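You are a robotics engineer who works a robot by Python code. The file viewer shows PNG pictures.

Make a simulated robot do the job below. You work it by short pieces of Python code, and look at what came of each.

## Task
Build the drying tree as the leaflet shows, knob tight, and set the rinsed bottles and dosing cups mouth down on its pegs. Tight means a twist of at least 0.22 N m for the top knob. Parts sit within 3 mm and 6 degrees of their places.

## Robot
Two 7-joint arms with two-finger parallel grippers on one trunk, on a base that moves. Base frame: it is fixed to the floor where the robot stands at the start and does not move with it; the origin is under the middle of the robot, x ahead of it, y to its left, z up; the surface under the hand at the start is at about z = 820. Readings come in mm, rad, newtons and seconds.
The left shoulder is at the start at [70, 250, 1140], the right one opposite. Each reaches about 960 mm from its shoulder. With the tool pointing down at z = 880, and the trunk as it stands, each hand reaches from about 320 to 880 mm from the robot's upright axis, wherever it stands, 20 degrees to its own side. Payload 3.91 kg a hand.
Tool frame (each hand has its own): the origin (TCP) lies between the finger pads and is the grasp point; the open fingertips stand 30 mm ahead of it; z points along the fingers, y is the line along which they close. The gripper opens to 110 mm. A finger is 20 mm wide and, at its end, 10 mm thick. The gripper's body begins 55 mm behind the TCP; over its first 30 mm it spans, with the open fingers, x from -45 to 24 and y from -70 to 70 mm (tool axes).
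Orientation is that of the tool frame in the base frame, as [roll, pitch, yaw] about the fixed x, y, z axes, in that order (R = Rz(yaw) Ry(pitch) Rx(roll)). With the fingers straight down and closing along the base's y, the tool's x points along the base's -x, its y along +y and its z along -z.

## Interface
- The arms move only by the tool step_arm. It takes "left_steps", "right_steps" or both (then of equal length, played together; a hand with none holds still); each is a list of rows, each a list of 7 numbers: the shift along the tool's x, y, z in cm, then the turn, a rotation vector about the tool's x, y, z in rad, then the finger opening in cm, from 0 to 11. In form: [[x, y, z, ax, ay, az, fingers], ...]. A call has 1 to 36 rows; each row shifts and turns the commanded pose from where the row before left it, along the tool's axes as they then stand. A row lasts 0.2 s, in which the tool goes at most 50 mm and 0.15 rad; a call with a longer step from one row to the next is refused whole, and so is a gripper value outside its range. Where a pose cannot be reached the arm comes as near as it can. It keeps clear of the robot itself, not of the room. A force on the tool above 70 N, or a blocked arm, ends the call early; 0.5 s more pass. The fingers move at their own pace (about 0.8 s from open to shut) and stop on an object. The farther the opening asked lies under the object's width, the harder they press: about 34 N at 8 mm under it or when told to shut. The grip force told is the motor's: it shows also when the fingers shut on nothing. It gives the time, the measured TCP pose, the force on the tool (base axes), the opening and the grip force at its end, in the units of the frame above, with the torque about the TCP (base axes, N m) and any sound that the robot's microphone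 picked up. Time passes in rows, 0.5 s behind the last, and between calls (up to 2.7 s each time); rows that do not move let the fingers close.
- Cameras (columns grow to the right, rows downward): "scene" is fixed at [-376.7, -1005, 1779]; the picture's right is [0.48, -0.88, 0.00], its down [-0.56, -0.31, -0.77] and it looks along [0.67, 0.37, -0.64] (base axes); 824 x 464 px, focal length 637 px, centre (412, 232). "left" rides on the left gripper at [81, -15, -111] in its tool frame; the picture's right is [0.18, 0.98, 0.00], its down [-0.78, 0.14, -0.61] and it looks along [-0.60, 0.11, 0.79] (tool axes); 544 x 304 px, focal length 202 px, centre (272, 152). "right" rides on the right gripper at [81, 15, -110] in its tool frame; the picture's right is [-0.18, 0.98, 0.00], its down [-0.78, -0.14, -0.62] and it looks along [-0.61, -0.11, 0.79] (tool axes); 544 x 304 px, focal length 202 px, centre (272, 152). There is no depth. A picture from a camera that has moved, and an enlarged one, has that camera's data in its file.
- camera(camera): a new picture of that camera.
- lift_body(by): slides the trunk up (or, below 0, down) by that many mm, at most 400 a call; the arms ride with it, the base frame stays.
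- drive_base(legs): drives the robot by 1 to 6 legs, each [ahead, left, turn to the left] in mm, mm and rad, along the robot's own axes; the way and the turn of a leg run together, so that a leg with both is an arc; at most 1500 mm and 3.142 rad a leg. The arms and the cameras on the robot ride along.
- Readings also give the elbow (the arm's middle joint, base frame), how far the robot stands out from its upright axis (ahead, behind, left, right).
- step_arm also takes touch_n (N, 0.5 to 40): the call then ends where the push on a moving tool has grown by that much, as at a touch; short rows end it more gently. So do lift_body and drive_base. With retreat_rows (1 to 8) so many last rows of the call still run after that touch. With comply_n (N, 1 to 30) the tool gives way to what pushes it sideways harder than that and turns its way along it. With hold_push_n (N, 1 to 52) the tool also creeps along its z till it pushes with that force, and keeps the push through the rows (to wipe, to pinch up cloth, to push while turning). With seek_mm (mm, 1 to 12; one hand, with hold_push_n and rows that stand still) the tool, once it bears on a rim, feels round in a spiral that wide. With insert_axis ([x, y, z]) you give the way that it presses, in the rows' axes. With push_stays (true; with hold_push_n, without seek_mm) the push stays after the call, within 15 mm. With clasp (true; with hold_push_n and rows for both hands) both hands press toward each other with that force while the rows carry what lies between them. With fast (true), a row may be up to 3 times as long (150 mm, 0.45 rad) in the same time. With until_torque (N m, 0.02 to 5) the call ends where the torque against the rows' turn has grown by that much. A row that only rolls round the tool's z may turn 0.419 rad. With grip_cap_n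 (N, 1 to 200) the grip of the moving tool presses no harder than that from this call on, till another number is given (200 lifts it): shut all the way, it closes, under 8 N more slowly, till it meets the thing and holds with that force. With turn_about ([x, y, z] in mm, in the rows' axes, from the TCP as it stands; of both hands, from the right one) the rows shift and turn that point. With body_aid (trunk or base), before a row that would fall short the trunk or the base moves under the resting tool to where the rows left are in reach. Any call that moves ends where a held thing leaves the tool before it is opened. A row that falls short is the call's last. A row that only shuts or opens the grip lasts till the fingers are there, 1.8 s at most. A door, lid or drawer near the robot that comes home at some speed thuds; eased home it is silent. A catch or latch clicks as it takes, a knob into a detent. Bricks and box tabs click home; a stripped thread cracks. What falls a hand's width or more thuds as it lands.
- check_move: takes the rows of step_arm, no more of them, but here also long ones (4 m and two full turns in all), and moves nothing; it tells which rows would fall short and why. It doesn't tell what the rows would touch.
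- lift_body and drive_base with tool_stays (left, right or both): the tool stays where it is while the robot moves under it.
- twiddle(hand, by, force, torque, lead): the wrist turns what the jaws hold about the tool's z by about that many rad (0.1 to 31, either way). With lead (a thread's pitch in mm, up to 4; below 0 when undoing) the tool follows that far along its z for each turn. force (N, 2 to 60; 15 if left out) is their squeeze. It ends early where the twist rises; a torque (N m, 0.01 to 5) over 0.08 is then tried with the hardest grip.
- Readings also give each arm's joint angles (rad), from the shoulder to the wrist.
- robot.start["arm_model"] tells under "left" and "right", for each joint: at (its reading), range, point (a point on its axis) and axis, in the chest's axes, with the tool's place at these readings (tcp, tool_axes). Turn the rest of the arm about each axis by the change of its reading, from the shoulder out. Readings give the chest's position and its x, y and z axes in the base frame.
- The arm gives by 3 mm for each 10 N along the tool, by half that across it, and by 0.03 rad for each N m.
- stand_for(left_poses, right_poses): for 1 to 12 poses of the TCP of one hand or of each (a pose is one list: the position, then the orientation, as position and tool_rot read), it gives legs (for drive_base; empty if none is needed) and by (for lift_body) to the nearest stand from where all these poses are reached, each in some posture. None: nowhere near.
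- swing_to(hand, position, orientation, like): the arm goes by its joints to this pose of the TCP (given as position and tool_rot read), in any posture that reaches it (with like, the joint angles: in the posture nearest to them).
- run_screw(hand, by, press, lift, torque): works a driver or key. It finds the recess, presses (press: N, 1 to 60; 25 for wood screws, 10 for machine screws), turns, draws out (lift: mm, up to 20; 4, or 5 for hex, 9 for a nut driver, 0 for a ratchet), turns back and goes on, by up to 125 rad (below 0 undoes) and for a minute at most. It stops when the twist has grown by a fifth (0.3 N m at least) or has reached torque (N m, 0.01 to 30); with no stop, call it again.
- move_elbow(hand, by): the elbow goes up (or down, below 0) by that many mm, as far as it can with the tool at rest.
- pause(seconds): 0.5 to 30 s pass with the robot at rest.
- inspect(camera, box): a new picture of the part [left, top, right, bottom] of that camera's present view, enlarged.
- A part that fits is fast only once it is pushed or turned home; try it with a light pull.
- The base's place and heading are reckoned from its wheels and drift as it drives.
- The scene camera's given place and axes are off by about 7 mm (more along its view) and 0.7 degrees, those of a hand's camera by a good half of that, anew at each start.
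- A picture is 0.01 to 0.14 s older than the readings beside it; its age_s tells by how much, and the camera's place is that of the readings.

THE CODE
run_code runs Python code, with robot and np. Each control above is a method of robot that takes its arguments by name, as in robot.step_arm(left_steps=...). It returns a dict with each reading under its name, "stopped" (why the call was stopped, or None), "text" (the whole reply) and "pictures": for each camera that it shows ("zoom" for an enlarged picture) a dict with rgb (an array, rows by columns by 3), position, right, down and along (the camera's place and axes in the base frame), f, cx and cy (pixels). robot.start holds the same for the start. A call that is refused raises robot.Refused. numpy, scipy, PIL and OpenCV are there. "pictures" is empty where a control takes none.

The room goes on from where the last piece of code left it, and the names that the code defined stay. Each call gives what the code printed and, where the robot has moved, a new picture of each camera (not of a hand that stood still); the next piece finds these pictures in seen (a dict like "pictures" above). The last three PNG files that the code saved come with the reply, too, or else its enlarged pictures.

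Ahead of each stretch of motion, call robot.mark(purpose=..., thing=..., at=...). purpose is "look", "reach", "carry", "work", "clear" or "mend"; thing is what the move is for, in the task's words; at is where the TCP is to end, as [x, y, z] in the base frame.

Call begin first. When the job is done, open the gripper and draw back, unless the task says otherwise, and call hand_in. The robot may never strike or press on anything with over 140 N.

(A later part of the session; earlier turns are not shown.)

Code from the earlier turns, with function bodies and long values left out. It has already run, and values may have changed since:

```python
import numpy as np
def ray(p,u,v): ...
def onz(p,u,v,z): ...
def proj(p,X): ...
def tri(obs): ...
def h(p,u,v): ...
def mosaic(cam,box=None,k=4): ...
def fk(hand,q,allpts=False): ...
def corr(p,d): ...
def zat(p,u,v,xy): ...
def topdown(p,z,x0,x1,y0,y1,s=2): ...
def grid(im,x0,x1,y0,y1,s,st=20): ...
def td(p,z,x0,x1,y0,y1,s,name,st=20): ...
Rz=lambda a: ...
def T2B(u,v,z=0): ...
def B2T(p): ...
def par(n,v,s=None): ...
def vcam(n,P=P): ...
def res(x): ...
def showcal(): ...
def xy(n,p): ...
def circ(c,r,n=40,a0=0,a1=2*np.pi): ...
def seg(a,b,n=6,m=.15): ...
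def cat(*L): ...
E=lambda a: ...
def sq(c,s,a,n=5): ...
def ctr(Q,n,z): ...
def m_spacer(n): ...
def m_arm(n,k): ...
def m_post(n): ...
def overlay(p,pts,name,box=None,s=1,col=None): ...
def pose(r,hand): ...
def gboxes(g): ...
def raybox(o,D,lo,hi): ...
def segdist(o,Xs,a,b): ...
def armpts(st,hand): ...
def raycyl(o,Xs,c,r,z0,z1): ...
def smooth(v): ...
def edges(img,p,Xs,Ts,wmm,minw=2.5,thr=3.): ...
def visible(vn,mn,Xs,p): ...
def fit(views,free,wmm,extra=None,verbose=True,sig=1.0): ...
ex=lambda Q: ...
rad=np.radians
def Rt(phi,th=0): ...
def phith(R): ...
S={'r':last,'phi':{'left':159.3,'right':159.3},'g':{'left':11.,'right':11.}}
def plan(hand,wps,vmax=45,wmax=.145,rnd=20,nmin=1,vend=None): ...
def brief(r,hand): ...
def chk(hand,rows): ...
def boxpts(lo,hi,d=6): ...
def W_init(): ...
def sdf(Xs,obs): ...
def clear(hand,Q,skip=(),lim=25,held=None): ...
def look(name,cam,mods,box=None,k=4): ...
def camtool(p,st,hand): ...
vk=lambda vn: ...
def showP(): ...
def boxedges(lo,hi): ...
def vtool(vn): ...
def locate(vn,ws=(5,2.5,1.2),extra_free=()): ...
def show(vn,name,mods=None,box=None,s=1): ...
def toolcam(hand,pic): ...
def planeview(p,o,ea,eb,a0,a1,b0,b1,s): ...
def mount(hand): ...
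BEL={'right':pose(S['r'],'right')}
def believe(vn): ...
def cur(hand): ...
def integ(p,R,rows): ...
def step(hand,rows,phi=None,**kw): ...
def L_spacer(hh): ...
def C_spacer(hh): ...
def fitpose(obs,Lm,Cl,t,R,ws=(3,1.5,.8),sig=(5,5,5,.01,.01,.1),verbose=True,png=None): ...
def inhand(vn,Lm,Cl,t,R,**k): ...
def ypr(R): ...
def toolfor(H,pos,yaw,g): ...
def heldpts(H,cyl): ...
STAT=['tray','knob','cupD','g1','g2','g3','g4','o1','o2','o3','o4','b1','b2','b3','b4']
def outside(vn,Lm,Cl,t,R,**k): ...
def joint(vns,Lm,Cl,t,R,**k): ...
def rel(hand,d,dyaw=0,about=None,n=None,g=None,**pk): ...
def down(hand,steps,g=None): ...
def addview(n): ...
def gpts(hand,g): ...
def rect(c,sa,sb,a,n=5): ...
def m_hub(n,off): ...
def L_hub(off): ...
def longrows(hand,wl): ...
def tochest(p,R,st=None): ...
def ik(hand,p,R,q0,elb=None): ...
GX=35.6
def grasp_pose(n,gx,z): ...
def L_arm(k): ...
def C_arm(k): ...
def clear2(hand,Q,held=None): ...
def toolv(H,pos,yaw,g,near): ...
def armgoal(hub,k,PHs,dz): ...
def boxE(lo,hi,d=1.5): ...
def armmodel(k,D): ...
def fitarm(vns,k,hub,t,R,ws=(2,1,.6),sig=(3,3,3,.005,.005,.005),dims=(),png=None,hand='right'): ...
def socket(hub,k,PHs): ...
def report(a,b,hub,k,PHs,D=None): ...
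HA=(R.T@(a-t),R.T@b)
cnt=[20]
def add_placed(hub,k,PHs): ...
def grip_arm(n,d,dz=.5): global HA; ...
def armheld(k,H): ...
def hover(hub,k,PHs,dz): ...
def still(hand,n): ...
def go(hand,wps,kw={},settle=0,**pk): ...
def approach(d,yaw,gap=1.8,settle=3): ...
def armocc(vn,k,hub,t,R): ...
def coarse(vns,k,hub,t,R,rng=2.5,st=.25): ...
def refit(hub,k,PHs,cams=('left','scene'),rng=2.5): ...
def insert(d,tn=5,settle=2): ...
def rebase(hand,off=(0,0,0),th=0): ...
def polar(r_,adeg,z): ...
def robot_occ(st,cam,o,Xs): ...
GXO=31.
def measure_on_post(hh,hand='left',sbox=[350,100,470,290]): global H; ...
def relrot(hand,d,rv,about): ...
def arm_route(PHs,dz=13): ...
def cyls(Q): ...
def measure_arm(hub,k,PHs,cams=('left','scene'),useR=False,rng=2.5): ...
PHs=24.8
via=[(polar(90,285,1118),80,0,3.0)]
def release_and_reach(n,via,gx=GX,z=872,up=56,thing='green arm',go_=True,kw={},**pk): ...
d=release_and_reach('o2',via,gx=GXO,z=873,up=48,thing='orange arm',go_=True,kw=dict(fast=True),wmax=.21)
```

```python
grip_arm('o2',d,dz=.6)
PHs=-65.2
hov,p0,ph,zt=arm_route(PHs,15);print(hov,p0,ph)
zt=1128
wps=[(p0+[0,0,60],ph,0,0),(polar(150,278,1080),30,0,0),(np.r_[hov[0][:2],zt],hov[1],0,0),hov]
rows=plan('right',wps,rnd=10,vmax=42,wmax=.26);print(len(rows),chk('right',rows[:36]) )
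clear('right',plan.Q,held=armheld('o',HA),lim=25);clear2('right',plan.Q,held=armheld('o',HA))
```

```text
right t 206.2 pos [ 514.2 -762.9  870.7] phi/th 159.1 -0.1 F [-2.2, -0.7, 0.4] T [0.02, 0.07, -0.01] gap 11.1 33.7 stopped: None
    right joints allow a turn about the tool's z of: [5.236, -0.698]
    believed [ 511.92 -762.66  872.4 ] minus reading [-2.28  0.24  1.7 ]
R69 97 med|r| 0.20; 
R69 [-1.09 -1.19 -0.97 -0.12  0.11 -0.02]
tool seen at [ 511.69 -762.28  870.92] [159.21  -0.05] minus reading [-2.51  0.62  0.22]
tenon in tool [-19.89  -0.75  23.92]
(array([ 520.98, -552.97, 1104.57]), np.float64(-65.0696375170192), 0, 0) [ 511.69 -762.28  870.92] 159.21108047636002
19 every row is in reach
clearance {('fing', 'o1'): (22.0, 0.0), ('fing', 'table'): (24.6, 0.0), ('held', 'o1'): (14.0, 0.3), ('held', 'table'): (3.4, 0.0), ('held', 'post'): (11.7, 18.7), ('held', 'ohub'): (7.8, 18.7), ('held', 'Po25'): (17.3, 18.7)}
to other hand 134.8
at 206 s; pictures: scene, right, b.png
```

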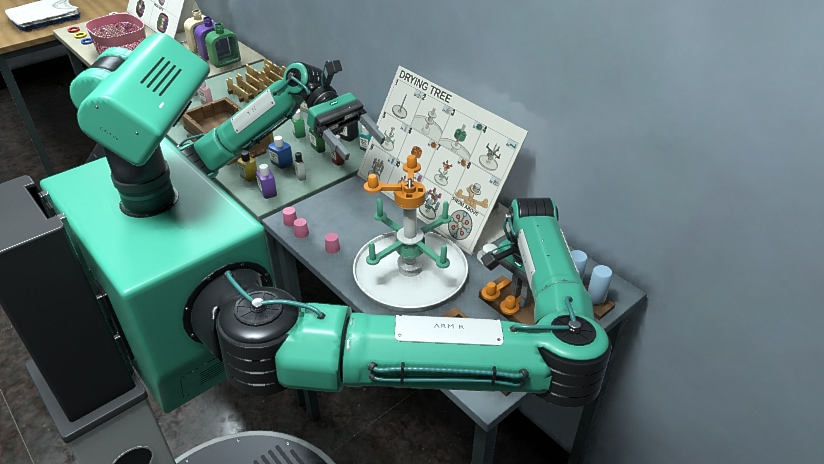

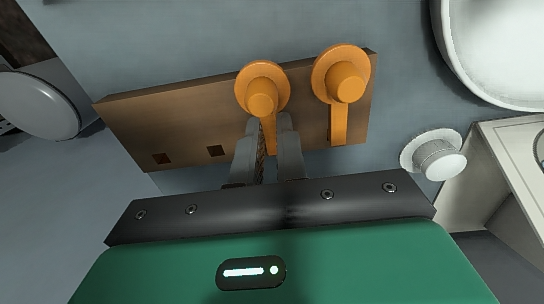

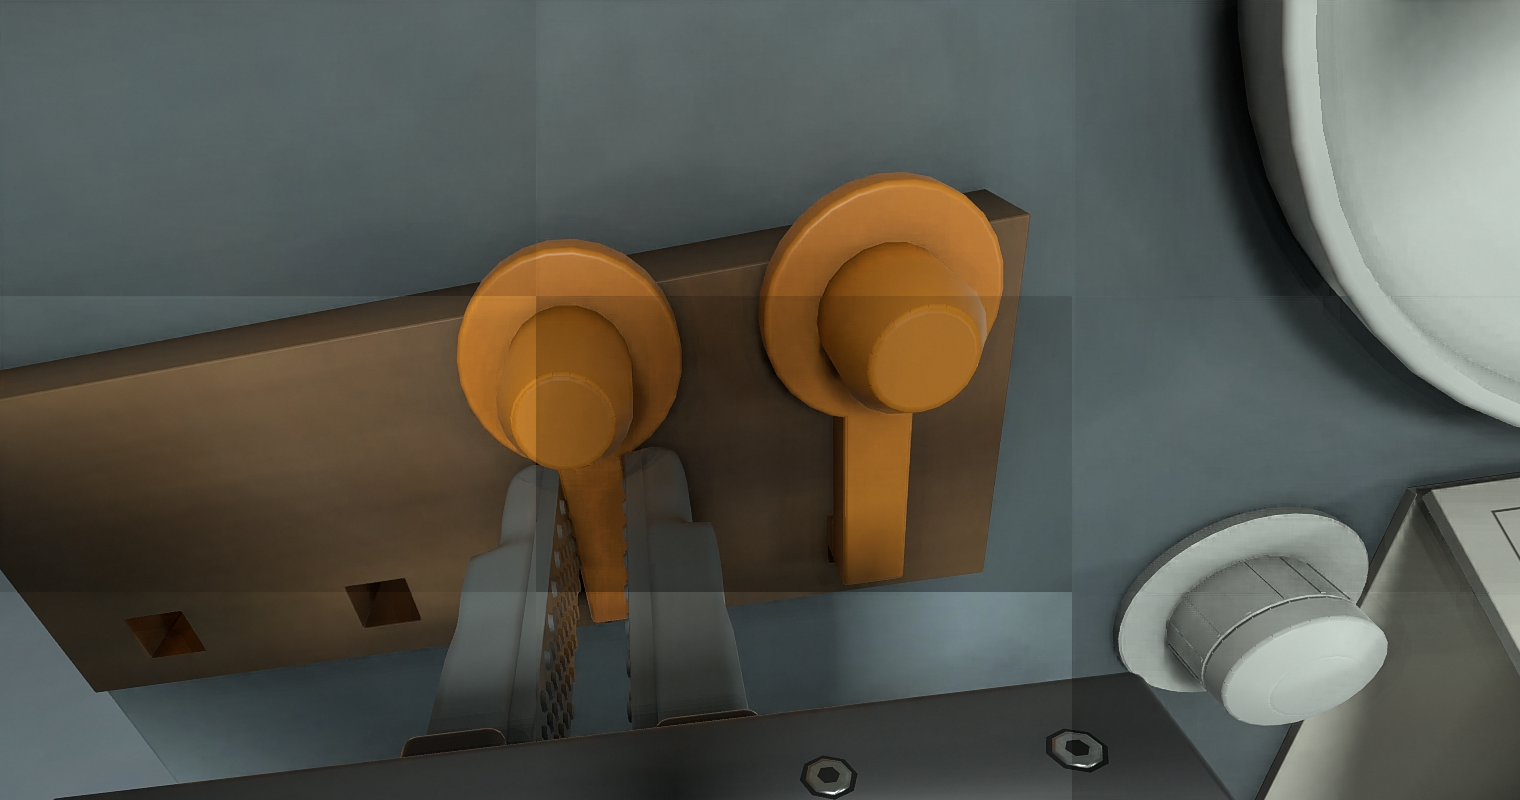

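```python
robot.mark(purpose='carry',thing='orange arm',at=list(hov[0]-[0,0,31]))
wps=[(p0+[0,0,60],ph,0,0),(polar(150,278,1080),25,0,0),(np.r_[hov[0][:2],zt],hov[1],0,0),(hov[0]+[0,0,1],*hov[1:])]
r=go('right',wps,kw=dict(fast=True),rnd=10,vmax=42,wmax=.23,settle=2)
d,yaw=measure_arm('oh','o',PHs,useR=True,rng=3)
```

```text
right t 211.6 pos [ 523.7 -554.9 1105.8] phi/th -65.2 0.2 F [-0.2, 0.0, 0.8] T [0.0, 0.01, 0.02] gap 11.1 33.9 stopped: None
    right joints allow a turn about the tool's z of: [1.047, -5.061]
    believed [ 520.98 -552.97 1105.57] minus reading [-2.72  1.93 -0.23]
R70 47 med|r| 0.41; 
R70 [-0.48  1.66 -5.35  0.08 -0.02 -0.01]
tool seen at [ 523.49 -557.19 1110.72] [-65.16   0.3 ] minus reading [-0.21 -2.29  4.92]
L70 194 med|r| 0.29; S70 108 med|r| 0.23; 
hub moved [ 0.29  0.13 -0.09]
coarse [1.75 1.   3.  ]
arm fit ['L70', 'S70'] [-0.15  0.13 -0.23] [-0.02 -0.02 -0.05] {} [(57, 0.7), (79, 0.71)]
tenon tip - socket [ 3.76 -3.88 23.82] radial 5.11 tangential 1.76 yaw off -0.05 tilt [0.39 0.28]
at 212 s; pictures: scene, right, a.png
```

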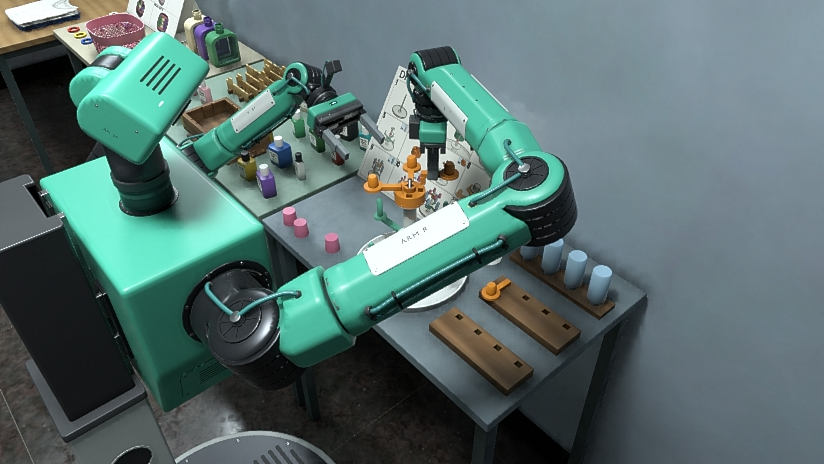

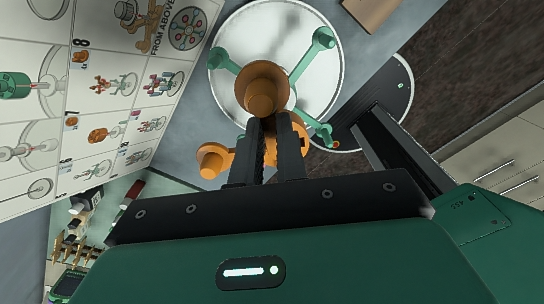

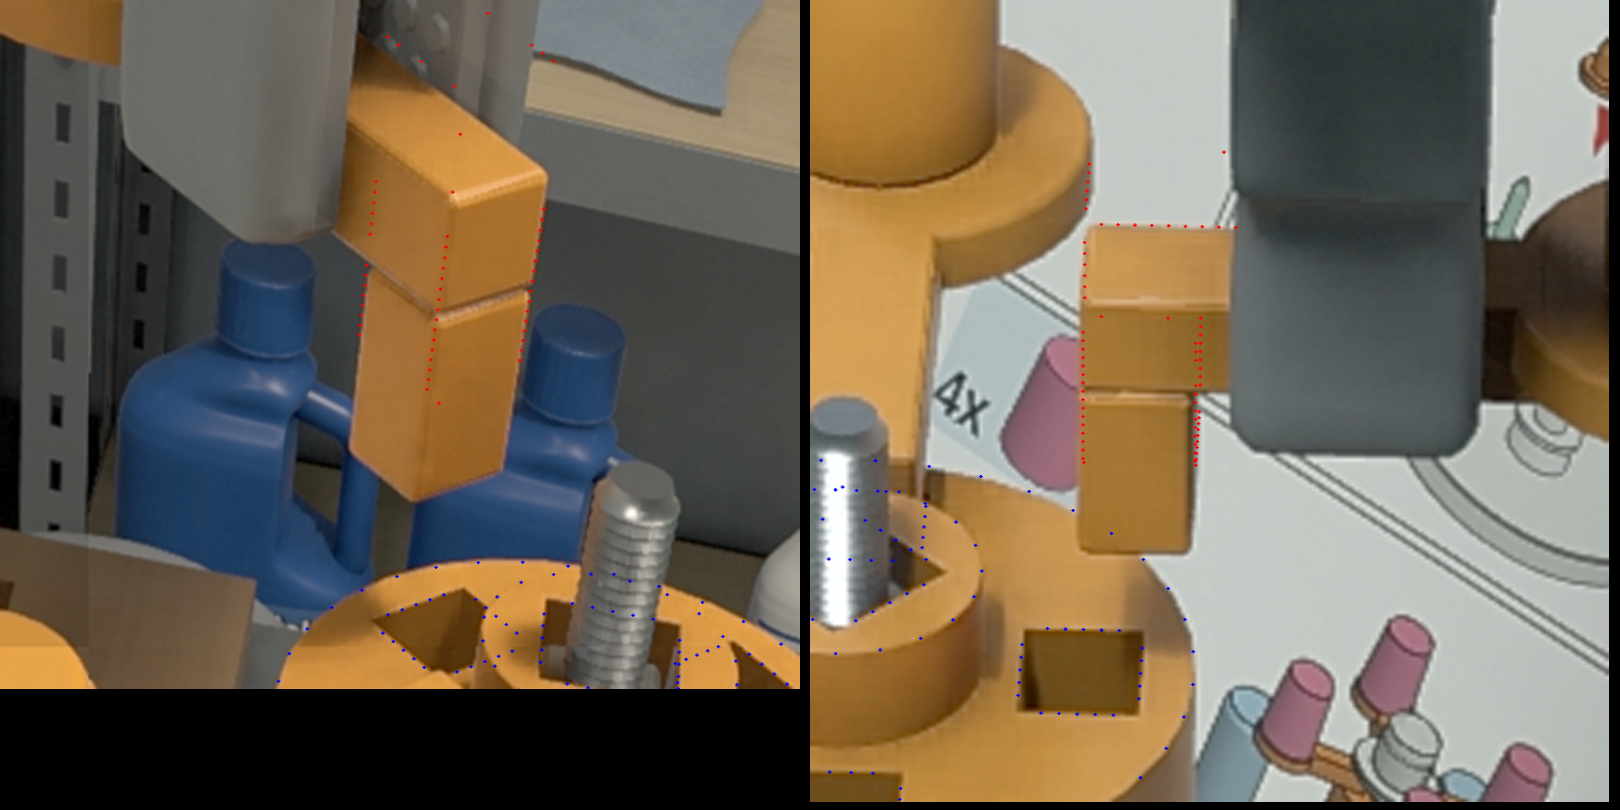

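```python
t,R=BEL['right'];BEL['right']=(t-[0,0,8.7],R)
d,yaw=refit('oh','o',PHs,rng=2)
```

```text
coarse [0.   0.25 0.5 ]
arm fit ['L70', 'S70'] [-0.02  0.07  0.09] [-0.06 -0.05 -0.09] {} [(102, 0.43), (118, 0.6)]
tenon tip - socket [ 3.72 -3.66 15.71] radial 4.89 tangential 1.81 yaw off -0.09 tilt [0.35 0.25]
at 212 s; pictures: a.png
```

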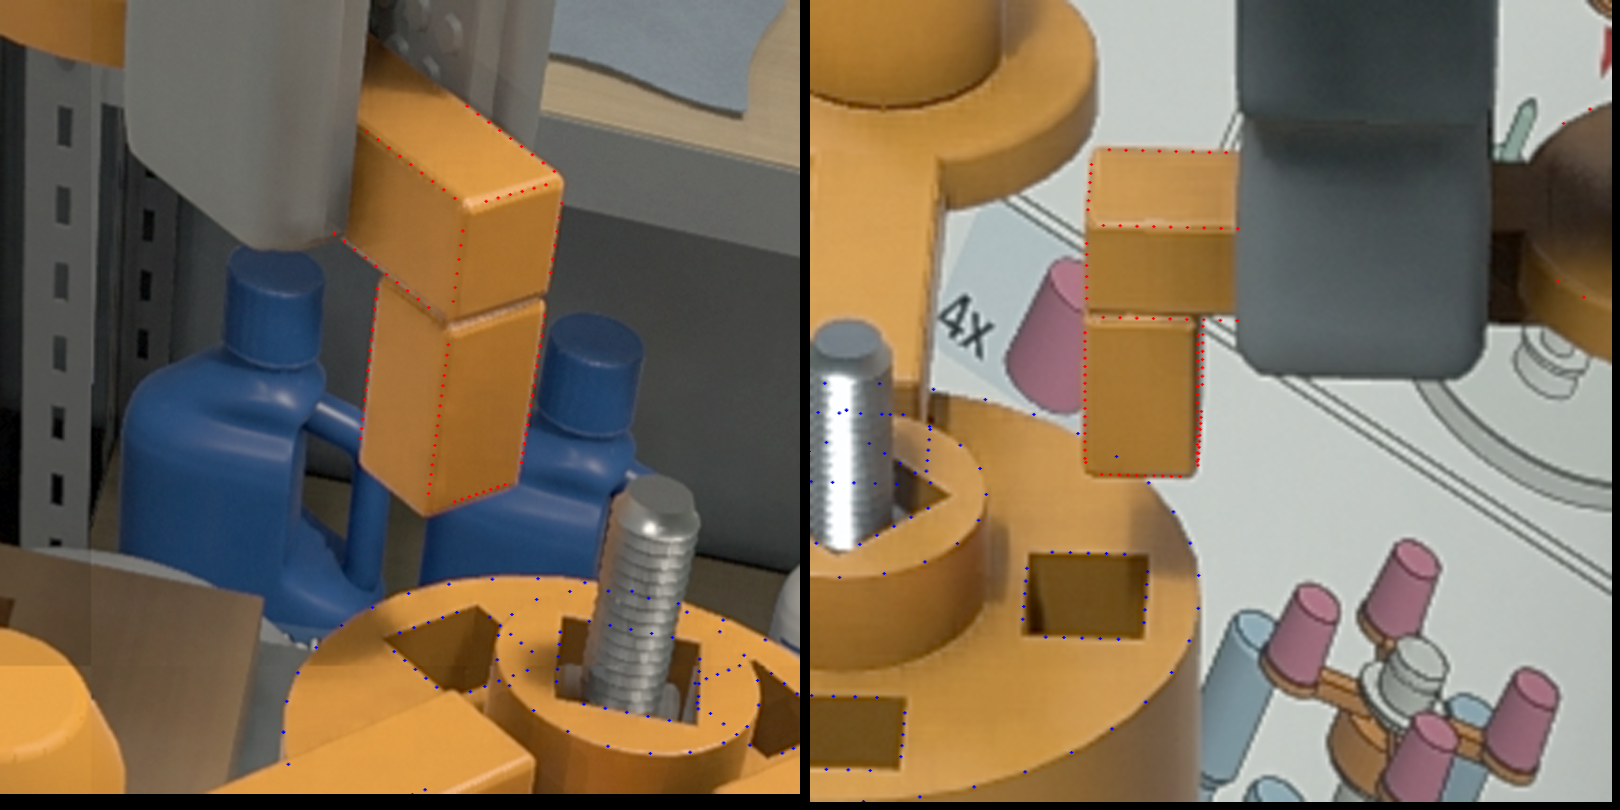

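```python
r=approach(d,yaw,gap=2.5); d,yaw=measure_arm('oh','o',PHs)
```

```text
right t 213.3 pos [ 521.6 -549.3 1092. ] phi/th -65.0 0.0 F [0.2, 0.4, -1.2] T [0.0, 0.01, -0.02] gap 11.1 33.3 stopped: None
    right joints allow a turn about the tool's z of: [1.047, -5.061]
    believed [ 521.41 -552.52 1092.17] minus reading [-0.19 -3.22  0.17]
L71 184 med|r| 0.30; S71 99 med|r| 0.18; 
hub moved [ 0.06  0.04 -0.02]
coarse [ 0.75  1.   -0.25]
arm fit ['L71', 'S71'] [-0.11  0.13 -0.01] [-0.08 -0.14 -0.13] {} [(109, 0.8), (124, 0.54)]
tenon tip - socket [0.61 0.85 2.24] radial -0.50 tangential 0.92 yaw off -0.11 tilt [0.33 0.16]
at 213 s; pictures: scene, right, a.png
```

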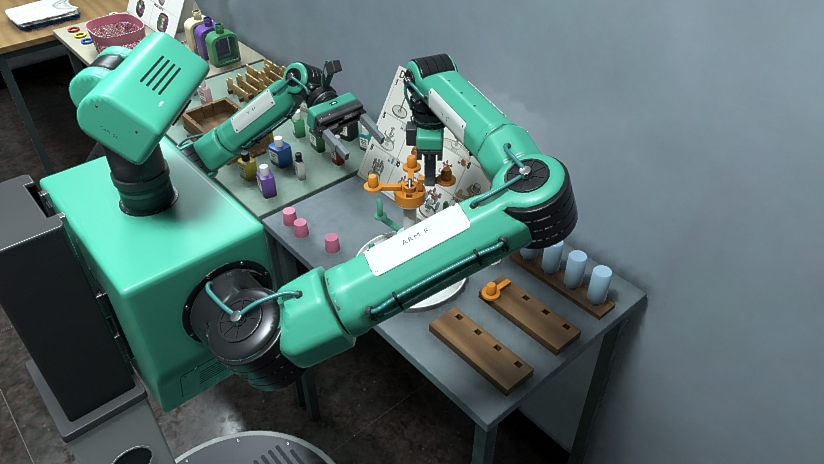

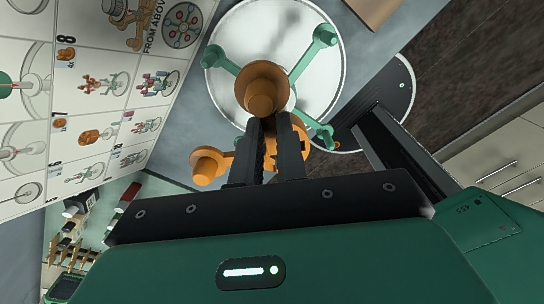

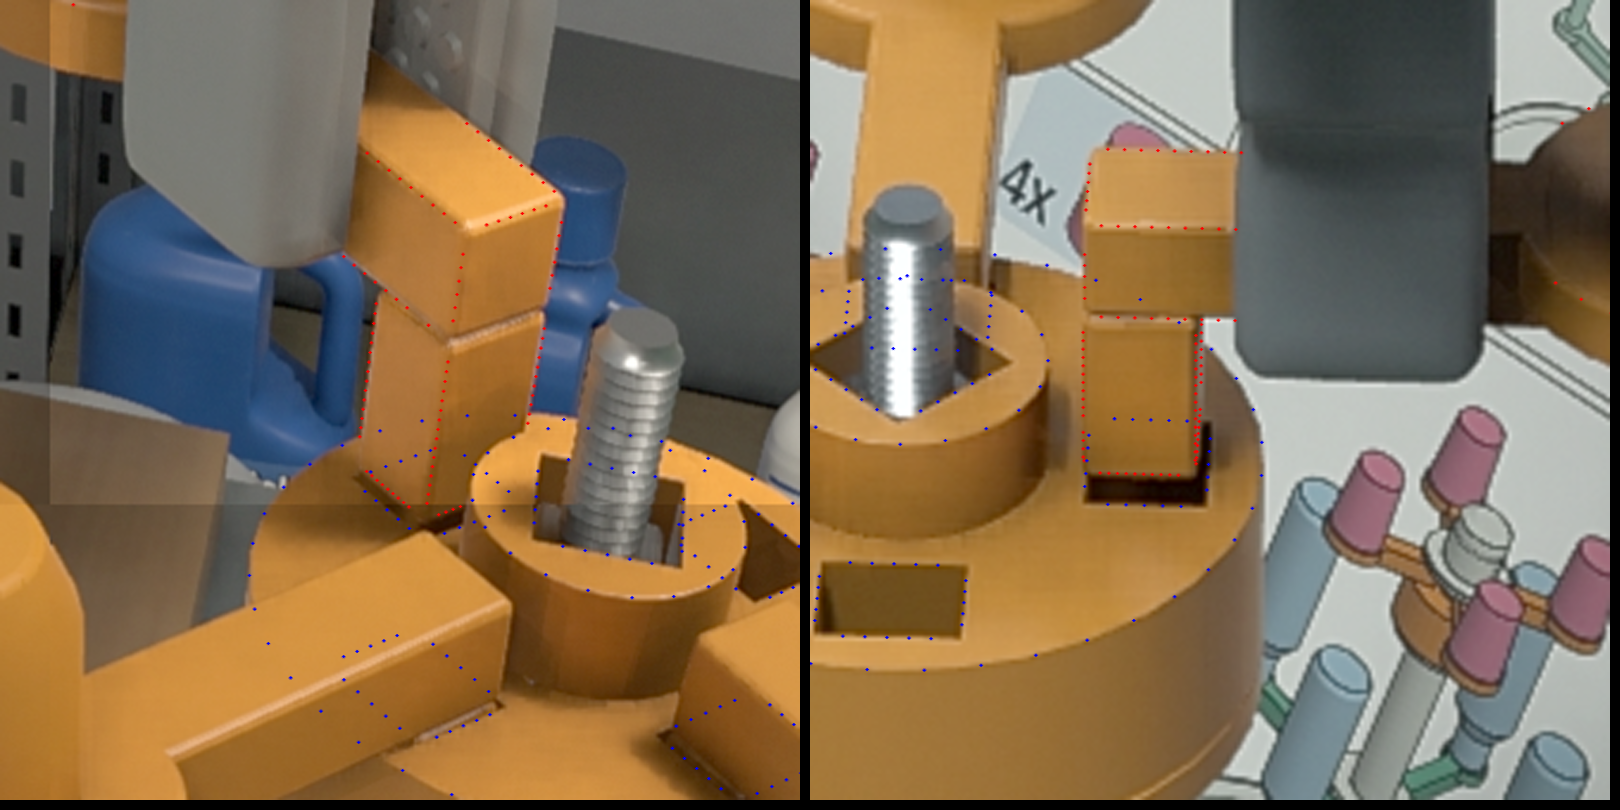

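```python
r=insert(d,settle=2); d,yaw=measure_arm('oh','o',PHs,rng=3.5)
```

```text
right t 218.1 pos [ 520.6 -550.2 1073.5] phi/th -65.0 0.0 F [-0.9, 0.0, 1.5] T [0.0, -0.03, 0.02] gap 11.1 33.7 stopped: stopped in row 21 (right hand): the force on the tool changed by as much as was asked; the commanded pose now lies on the row's line, as far along as the tool got
    right joints allow a turn about the tool's z of: [1.396, -5.061]
    stopped in row 21 (right hand): the force on the tool changed by as much as was asked; the commanded pose now lies on the row's line, as far along as the tool got
    believed [ 521.09 -552.58 1073.41] minus reading [ 0.49 -2.38 -0.09]
L72 182 med|r| 0.27; S72 94 med|r| 0.25; 
hub moved [0.17 0.2  0.26]
coarse [ 0.5 -0.5  0. ]
arm fit ['L72', 'S72'] [ 0.09 -0.14  0.17] [-0.02 -0.19 -0.01] {} [(52, 0.6), (57, 0.57)]
tenon tip - socket [ -0.09  -0.64 -16.09] radial 0.54 tangential -0.36 yaw off -0.25 tilt [0.39 0.11]
at 218 s; pictures: scene, right, a.png
```

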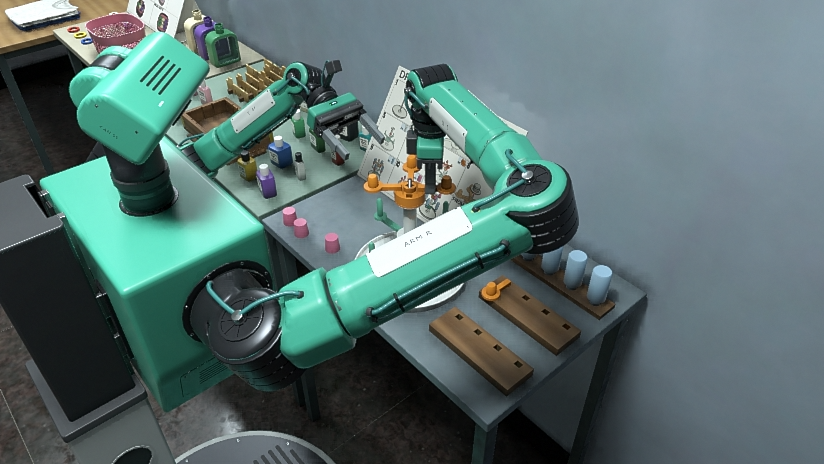

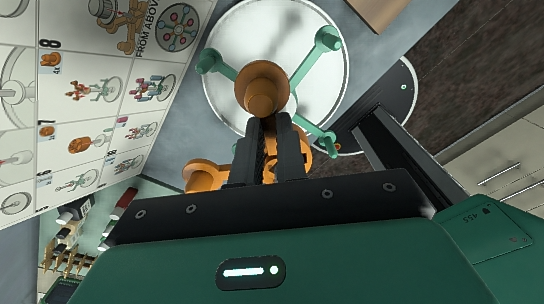

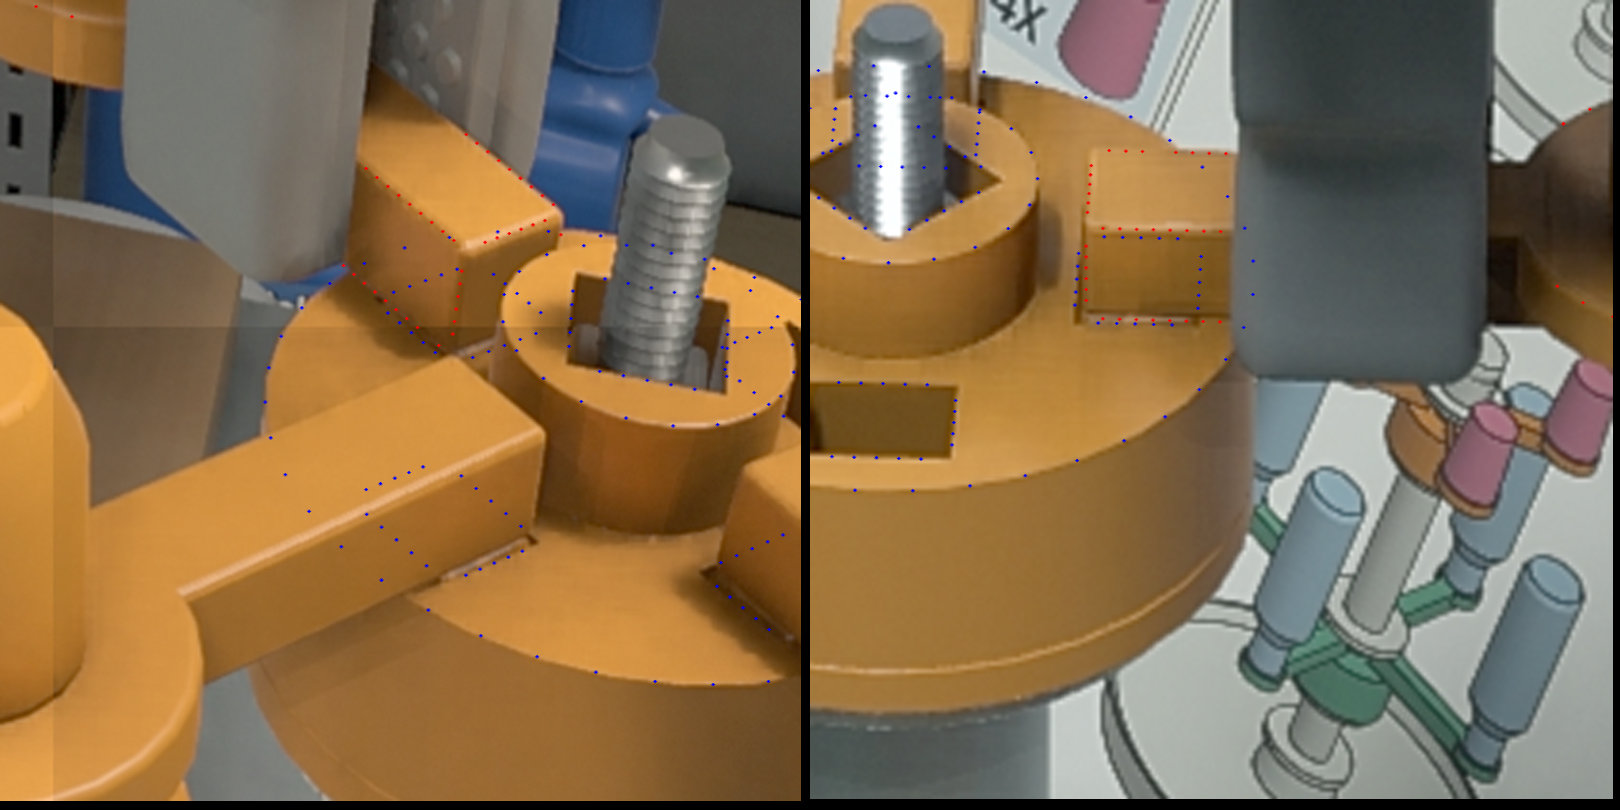

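```python
add_placed('oh','o',PHs);rebase('right',(0,0,0))
via=[(polar(120,280,1100),30,0,3.0)]
release_and_reach('o1',via,gx=GXO,z=875,up=48,thing='orange arm',go_=False,wmax=.23)
```

```text
22 every row is in reach
clearance {('fing', 'ohub'): (3.6, 0.0), ('fing', 'Po-65'): (3.3, 7.5), ('fing', 'o1'): (7.4, 21.8)}
to other hand 117.2
at 218 s; pictures: scene
```

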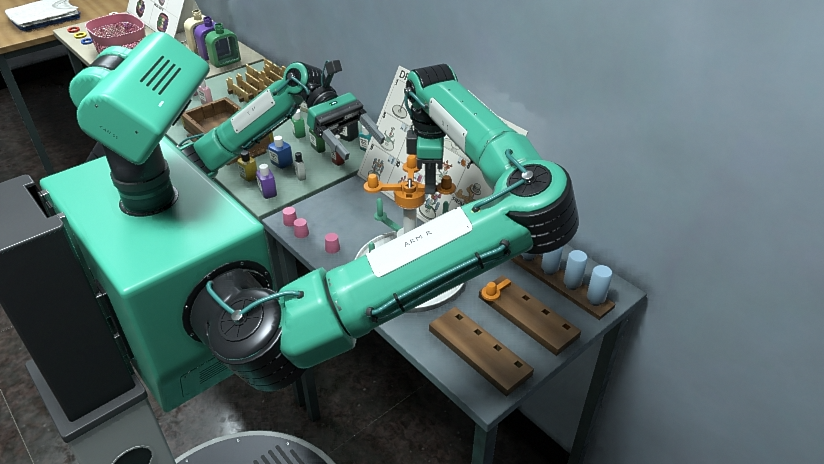

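```python
via=[(polar(120,280,1128),20,0,3.0)]
d=release_and_reach('o1',via,gx=GXO,z=875,up=54,thing='orange arm',go_=True,kw=dict(fast=True),wmax=.23)
```

```text
22 every row is in reach
clearance {('fing', 'ohub'): (3.6, 0.0), ('fing', 'Po-65'): (7.5, 0.0), ('fing', 'o1'): (7.4, 21.8)}
to other hand 117.2
right t 219.0 pos [ 519.7 -551.1 1074.5] phi/th -65.0 -0.0 F [0.9, -0.2, -0.5] T [0.0, 0.03, 0.03] gap 29.8 0.2 stopped: None
    right joints allow a turn about the tool's z of: [1.396, -5.061]
    believed [ 520.6 -550.2 1073.5] minus reading [ 0.9  0.9 -1. ]
right t 224.5 pos [ 531.1 -716.1  874.3] phi/th 158.9 0.2 F [0.5, -0.3, 0.2] T [-0.03, -0.02, 0.02] gap 29.8 0.1 stopped: None
    right joints allow a turn about the tool's z of: [5.236, -0.698]
    believed [ 530.81 -714.64  875.  ] minus reading [-0.29  1.46  0.7 ]
R73 108 med|r| 0.31; 
R73 [-1.99  0.09 -0.16  0.08  0.05  0.1 ]
tool seen at [ 529.03 -716.43  874.98] [158.92   0.34] minus reading [-2.07 -0.33  0.68]
grip point in tool [-1.01  2.31 -0.02]
at 225 s; pictures: scene, right, a.png
```

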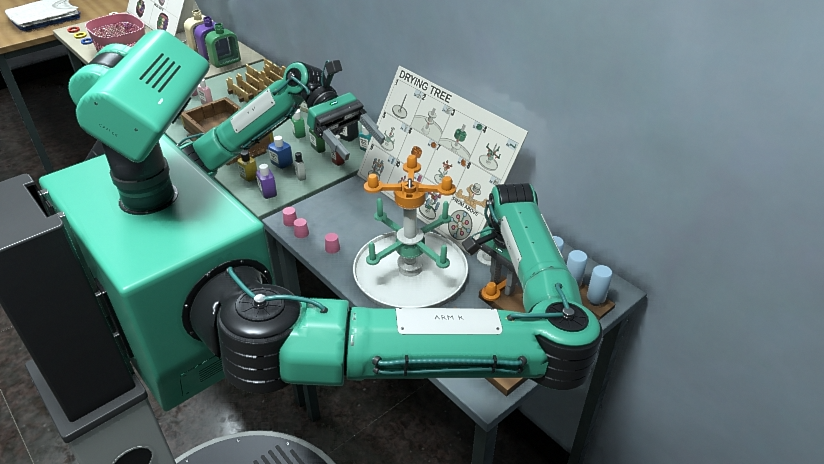

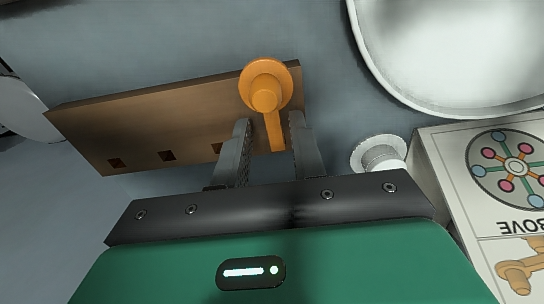

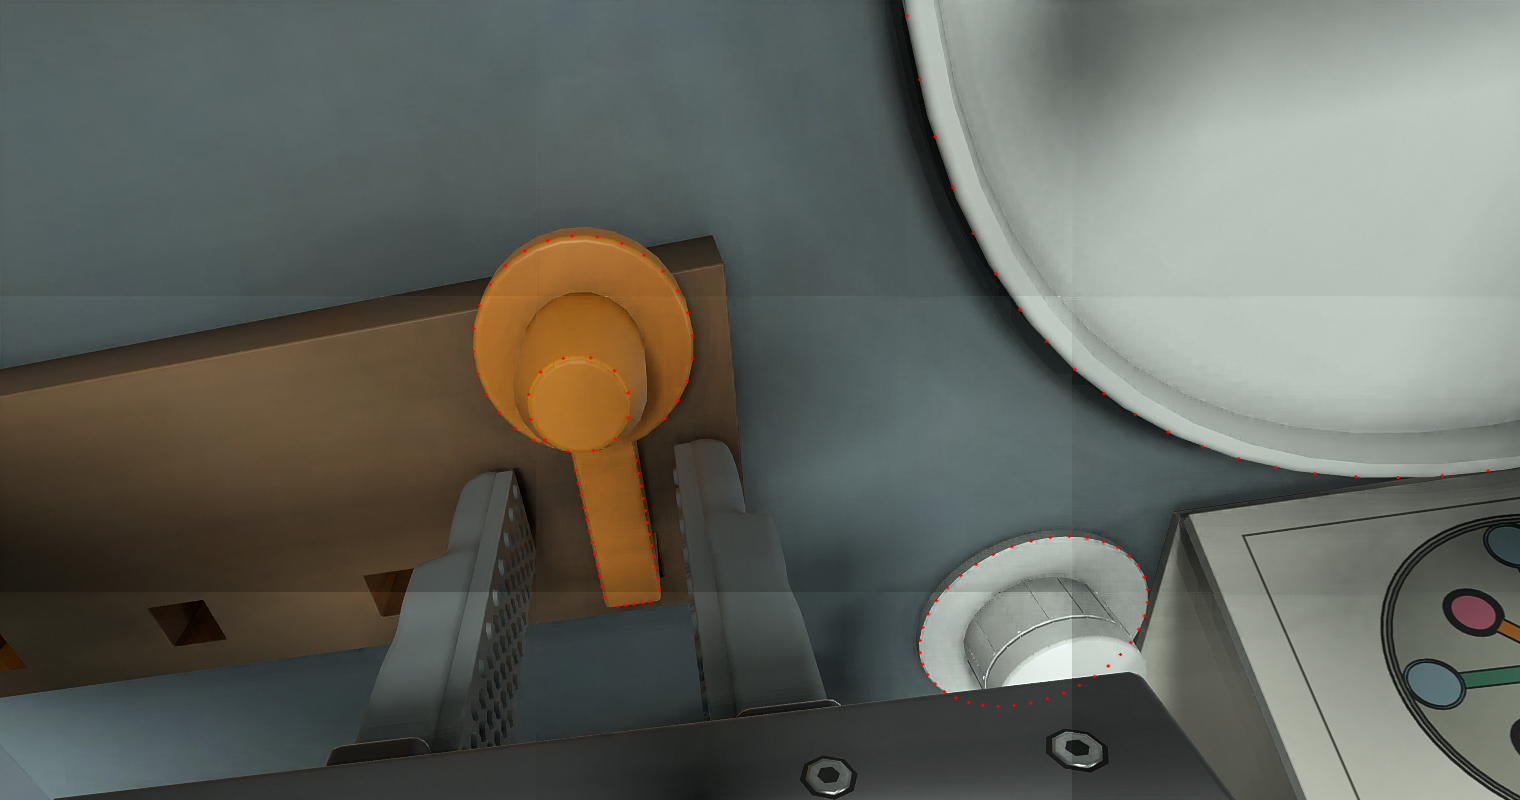

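```python
grip_arm('o1',d,dz=2.4)
PHs=204.8
hov,p0,ph,zt=arm_route(PHs,15);print(hov,p0,ph)
zt=1128
wps=[(p0+[0,0,60],ph,0,0),(polar(150,250,1075),185,0,0),(np.r_[hov[0][:2],zt]+E(rad(215))*8,hov[1],0,0),(hov[0]+[0,0,1],*hov[1:])]
rows=plan('right',wps,rnd=10,vmax=42);print(len(rows),chk('right',rows[:36]) )
clear('right',plan.Q,held=armheld('o',HA),lim=30);clear2('right',plan.Q,held=armheld('o',HA))
```

```text
right t 225.2 pos [ 531.5 -713.9  872.9] phi/th 158.9 0.3 F [-0.2, -0.9, 1.5] T [0.0, 0.0, 0.01] gap 10.6 33.9 stopped: None
    right joints allow a turn about the tool's z of: [5.236, -0.698]
    believed [ 530.55 -714.69  872.6 ] minus reading [-0.95 -0.79 -0.3 ]
R74 42 med|r| 0.20; 
R74 [-0.04 -0.05  0.34  0.07  0.07  0.03]
tool seen at [ 530.9  -713.11  873.58] [158.93   0.44] minus reading [-0.6   0.79  0.68]
tenon in tool [-19.58  -1.34  26.42]
(array([ 466.82, -532.64, 1107.06]), np.float64(205.07935486062038), 0, 0) [ 530.9  -713.11  873.58] 158.92776765189848
11 every row is in reach
clearance {('fing', 'table'): (27.2, 0.0), ('held', 'table'): (3.4, 0.0), ('held', 'ohub'): (6.9, 10.9), ('held', 'post'): (12.7, 10.9), ('held', 'Po-65'): (16.8, 10.9), ('held', 'Po115'): (16.3, 10.9)}
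to other hand 137.2
at 225 s; pictures: scene, right, b.png
```

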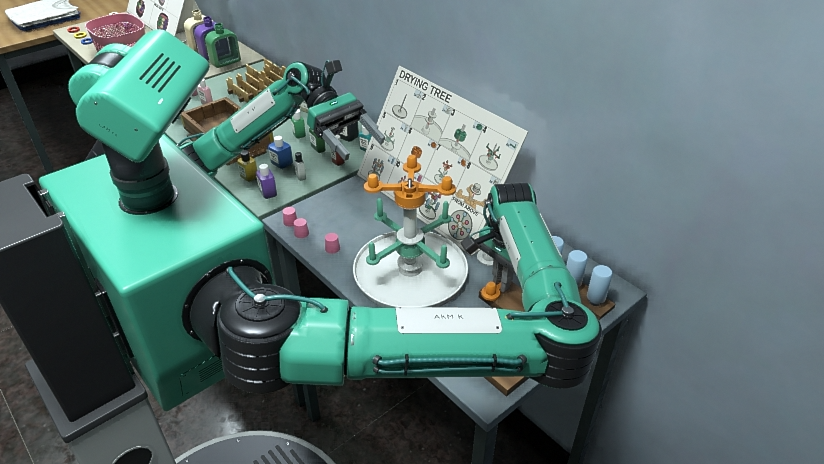

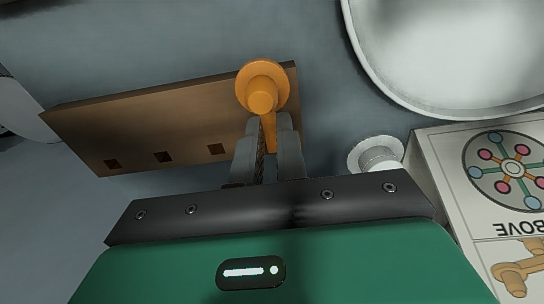

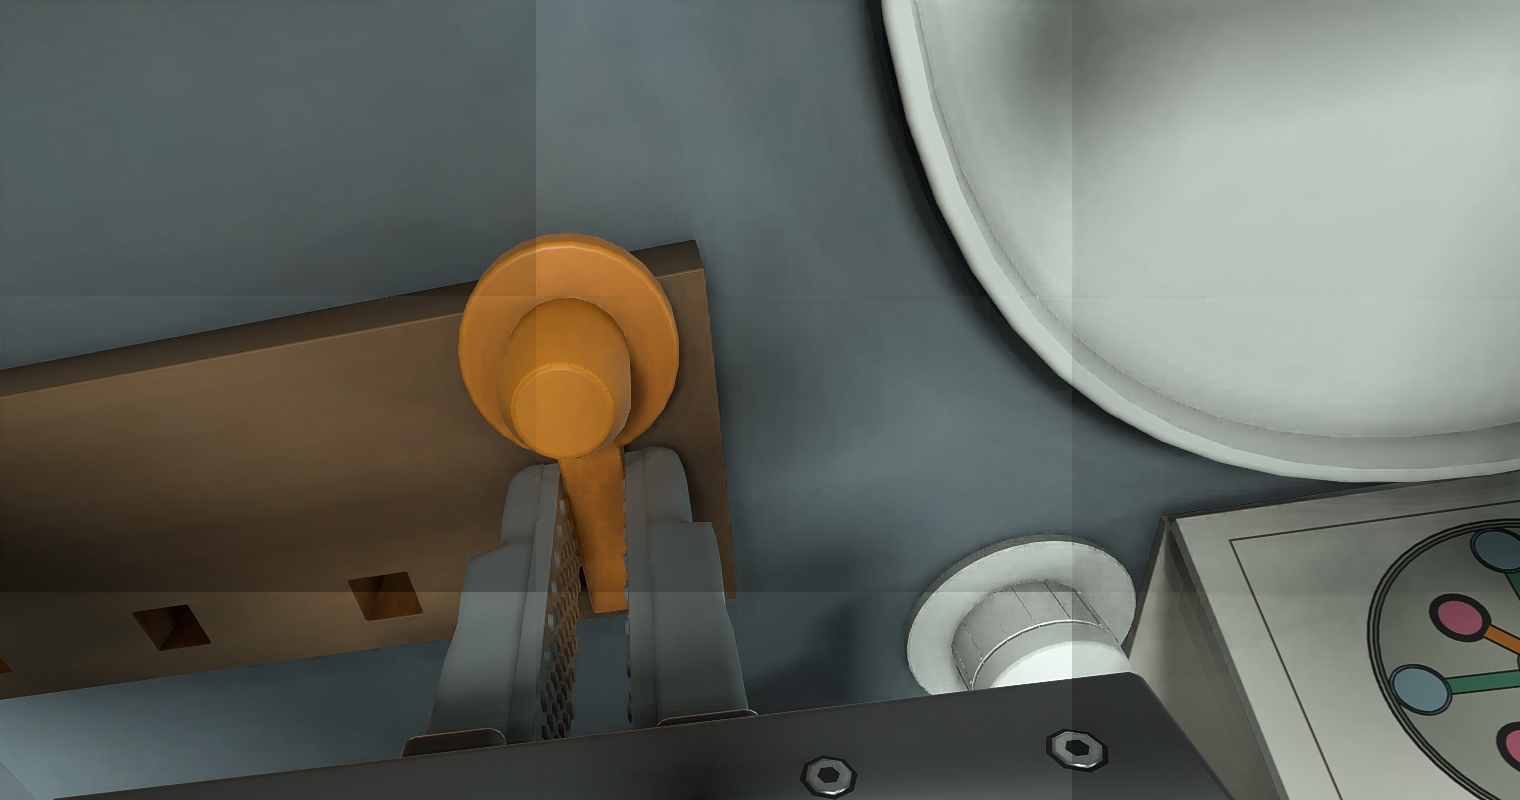

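```python
robot.mark(purpose='carry',thing='orange arm',at=list(hov[0]-[0,0,31]))
r=go('right',wps,rnd=10,vmax=42,settle=2)
t,R=BEL['right'];pr,Rr=pose(S['r'],'right');BEL['right']=(pr+[-.5,-.5,.3],R)
d,yaw=measure_arm('oh','o',PHs,rng=4)
```

```text
right t 228.1 pos [ 465.1 -531.5 1106.9] phi/th -155.2 -0.0 F [0.4, -0.3, 0.2] T [-0.01, -0.01, -0.03] gap 10.6 33.8 stopped: None
    right joints allow a turn about the tool's z of: [6.109, -0.524]
    believed [ 466.82 -532.64 1108.06] minus reading [ 1.72 -1.14  1.16]
L75 184 med|r| 0.23; S75 24 med|r| 0.91; 
hub moved [-0.03 -0.17 -0.22]
coarse [ 1.  -1.  -1.5]
arm fit ['L75', 'S75'] [ 0.09  0.11 -0.06] [-0.09 -0.03 -0.09] {} [(108, 0.5), (47, 0.37)]
tenon tip - socket [-1.1  -0.15 13.58] radial 1.06 tangential -0.33 yaw off 0.13 tilt [-0.09 -0.03]
at 228 s; pictures: scene, right, a.png
```

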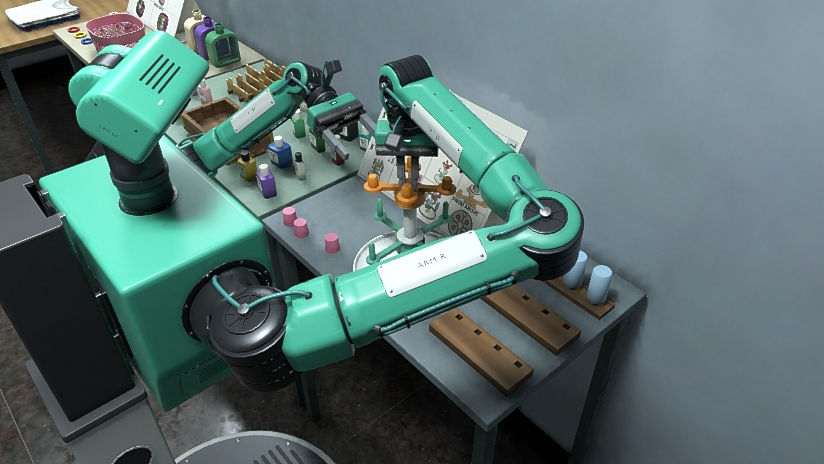

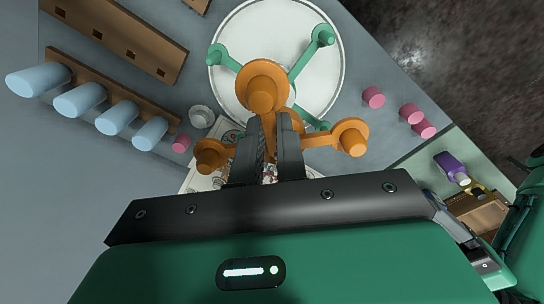

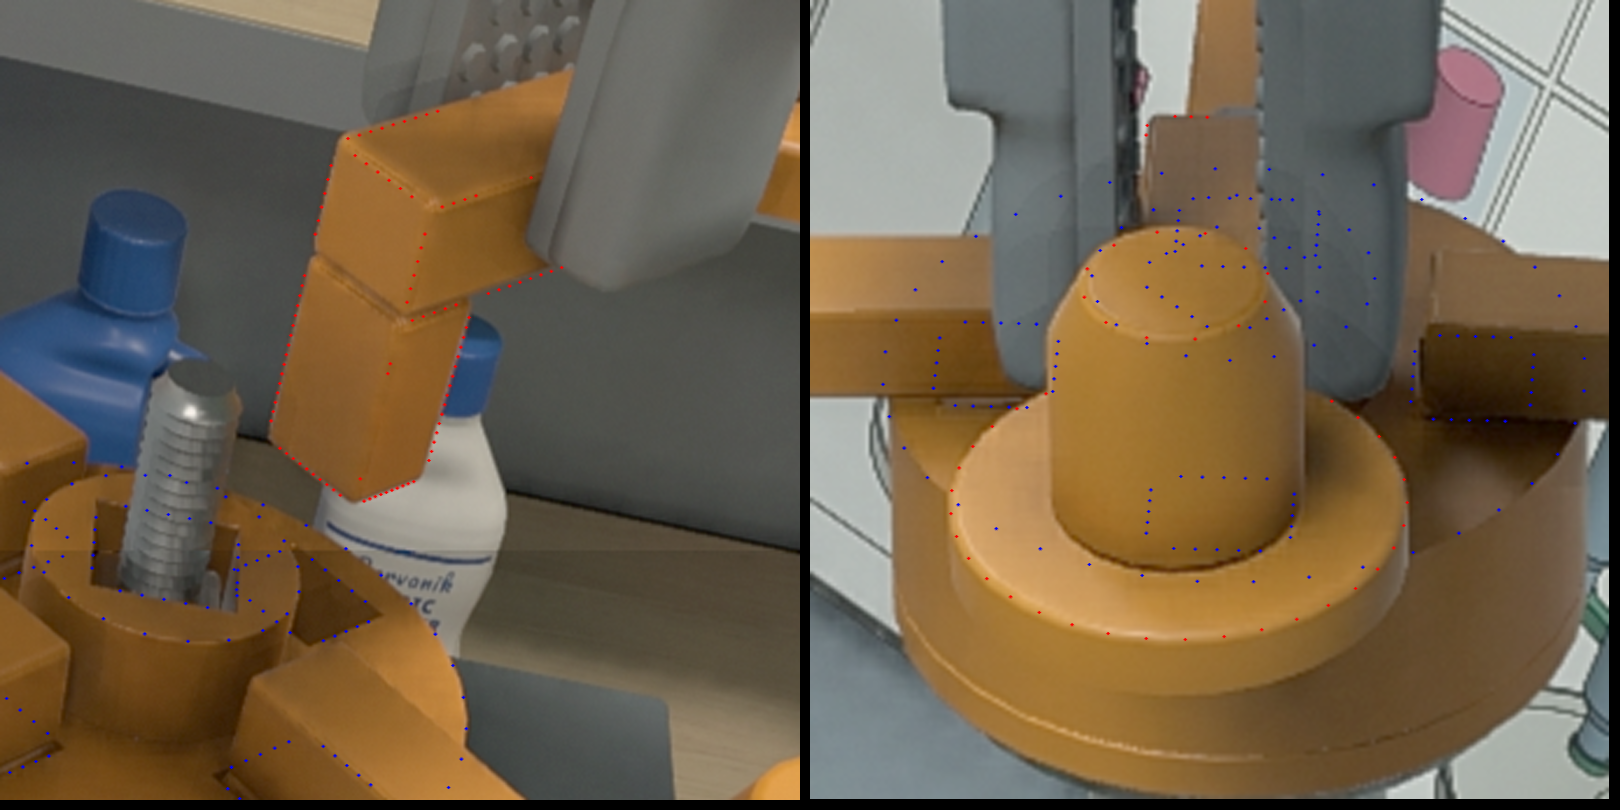

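```python
r=approach(d,yaw,gap=2.2); d,yaw=measure_arm('oh','o',PHs)
```

```text
right t 229.6 pos [ 465.8 -532.2 1095.1] phi/th -155.2 -0.0 F [-0.5, -0.2, 0.0] T [0.03, -0.02, -0.02] gap 10.6 34.1 stopped: None
    right joints allow a turn about the tool's z of: [6.109, -0.524]
    believed [ 466.73 -532.71 1094.26] minus reading [ 0.93 -0.51 -0.84]
L76 177 med|r| 0.24; S76 15 med|r| 0.52; 
hub moved [0.06 0.01 0.01]
coarse [-0.25 -0.75 -0.5 ]
arm fit ['L76', 'S76'] [-0.08  0.15  0.05] [-0.05 -0.01 -0.07] {} [(108, 1.13), (46, 0.48)]
tenon tip - socket [-0.45 -0.65  1.75] radial 0.69 tangential 0.40 yaw off 0.14 tilt [-0.05 -0.01]
at 230 s; pictures: scene, right, a.png
```

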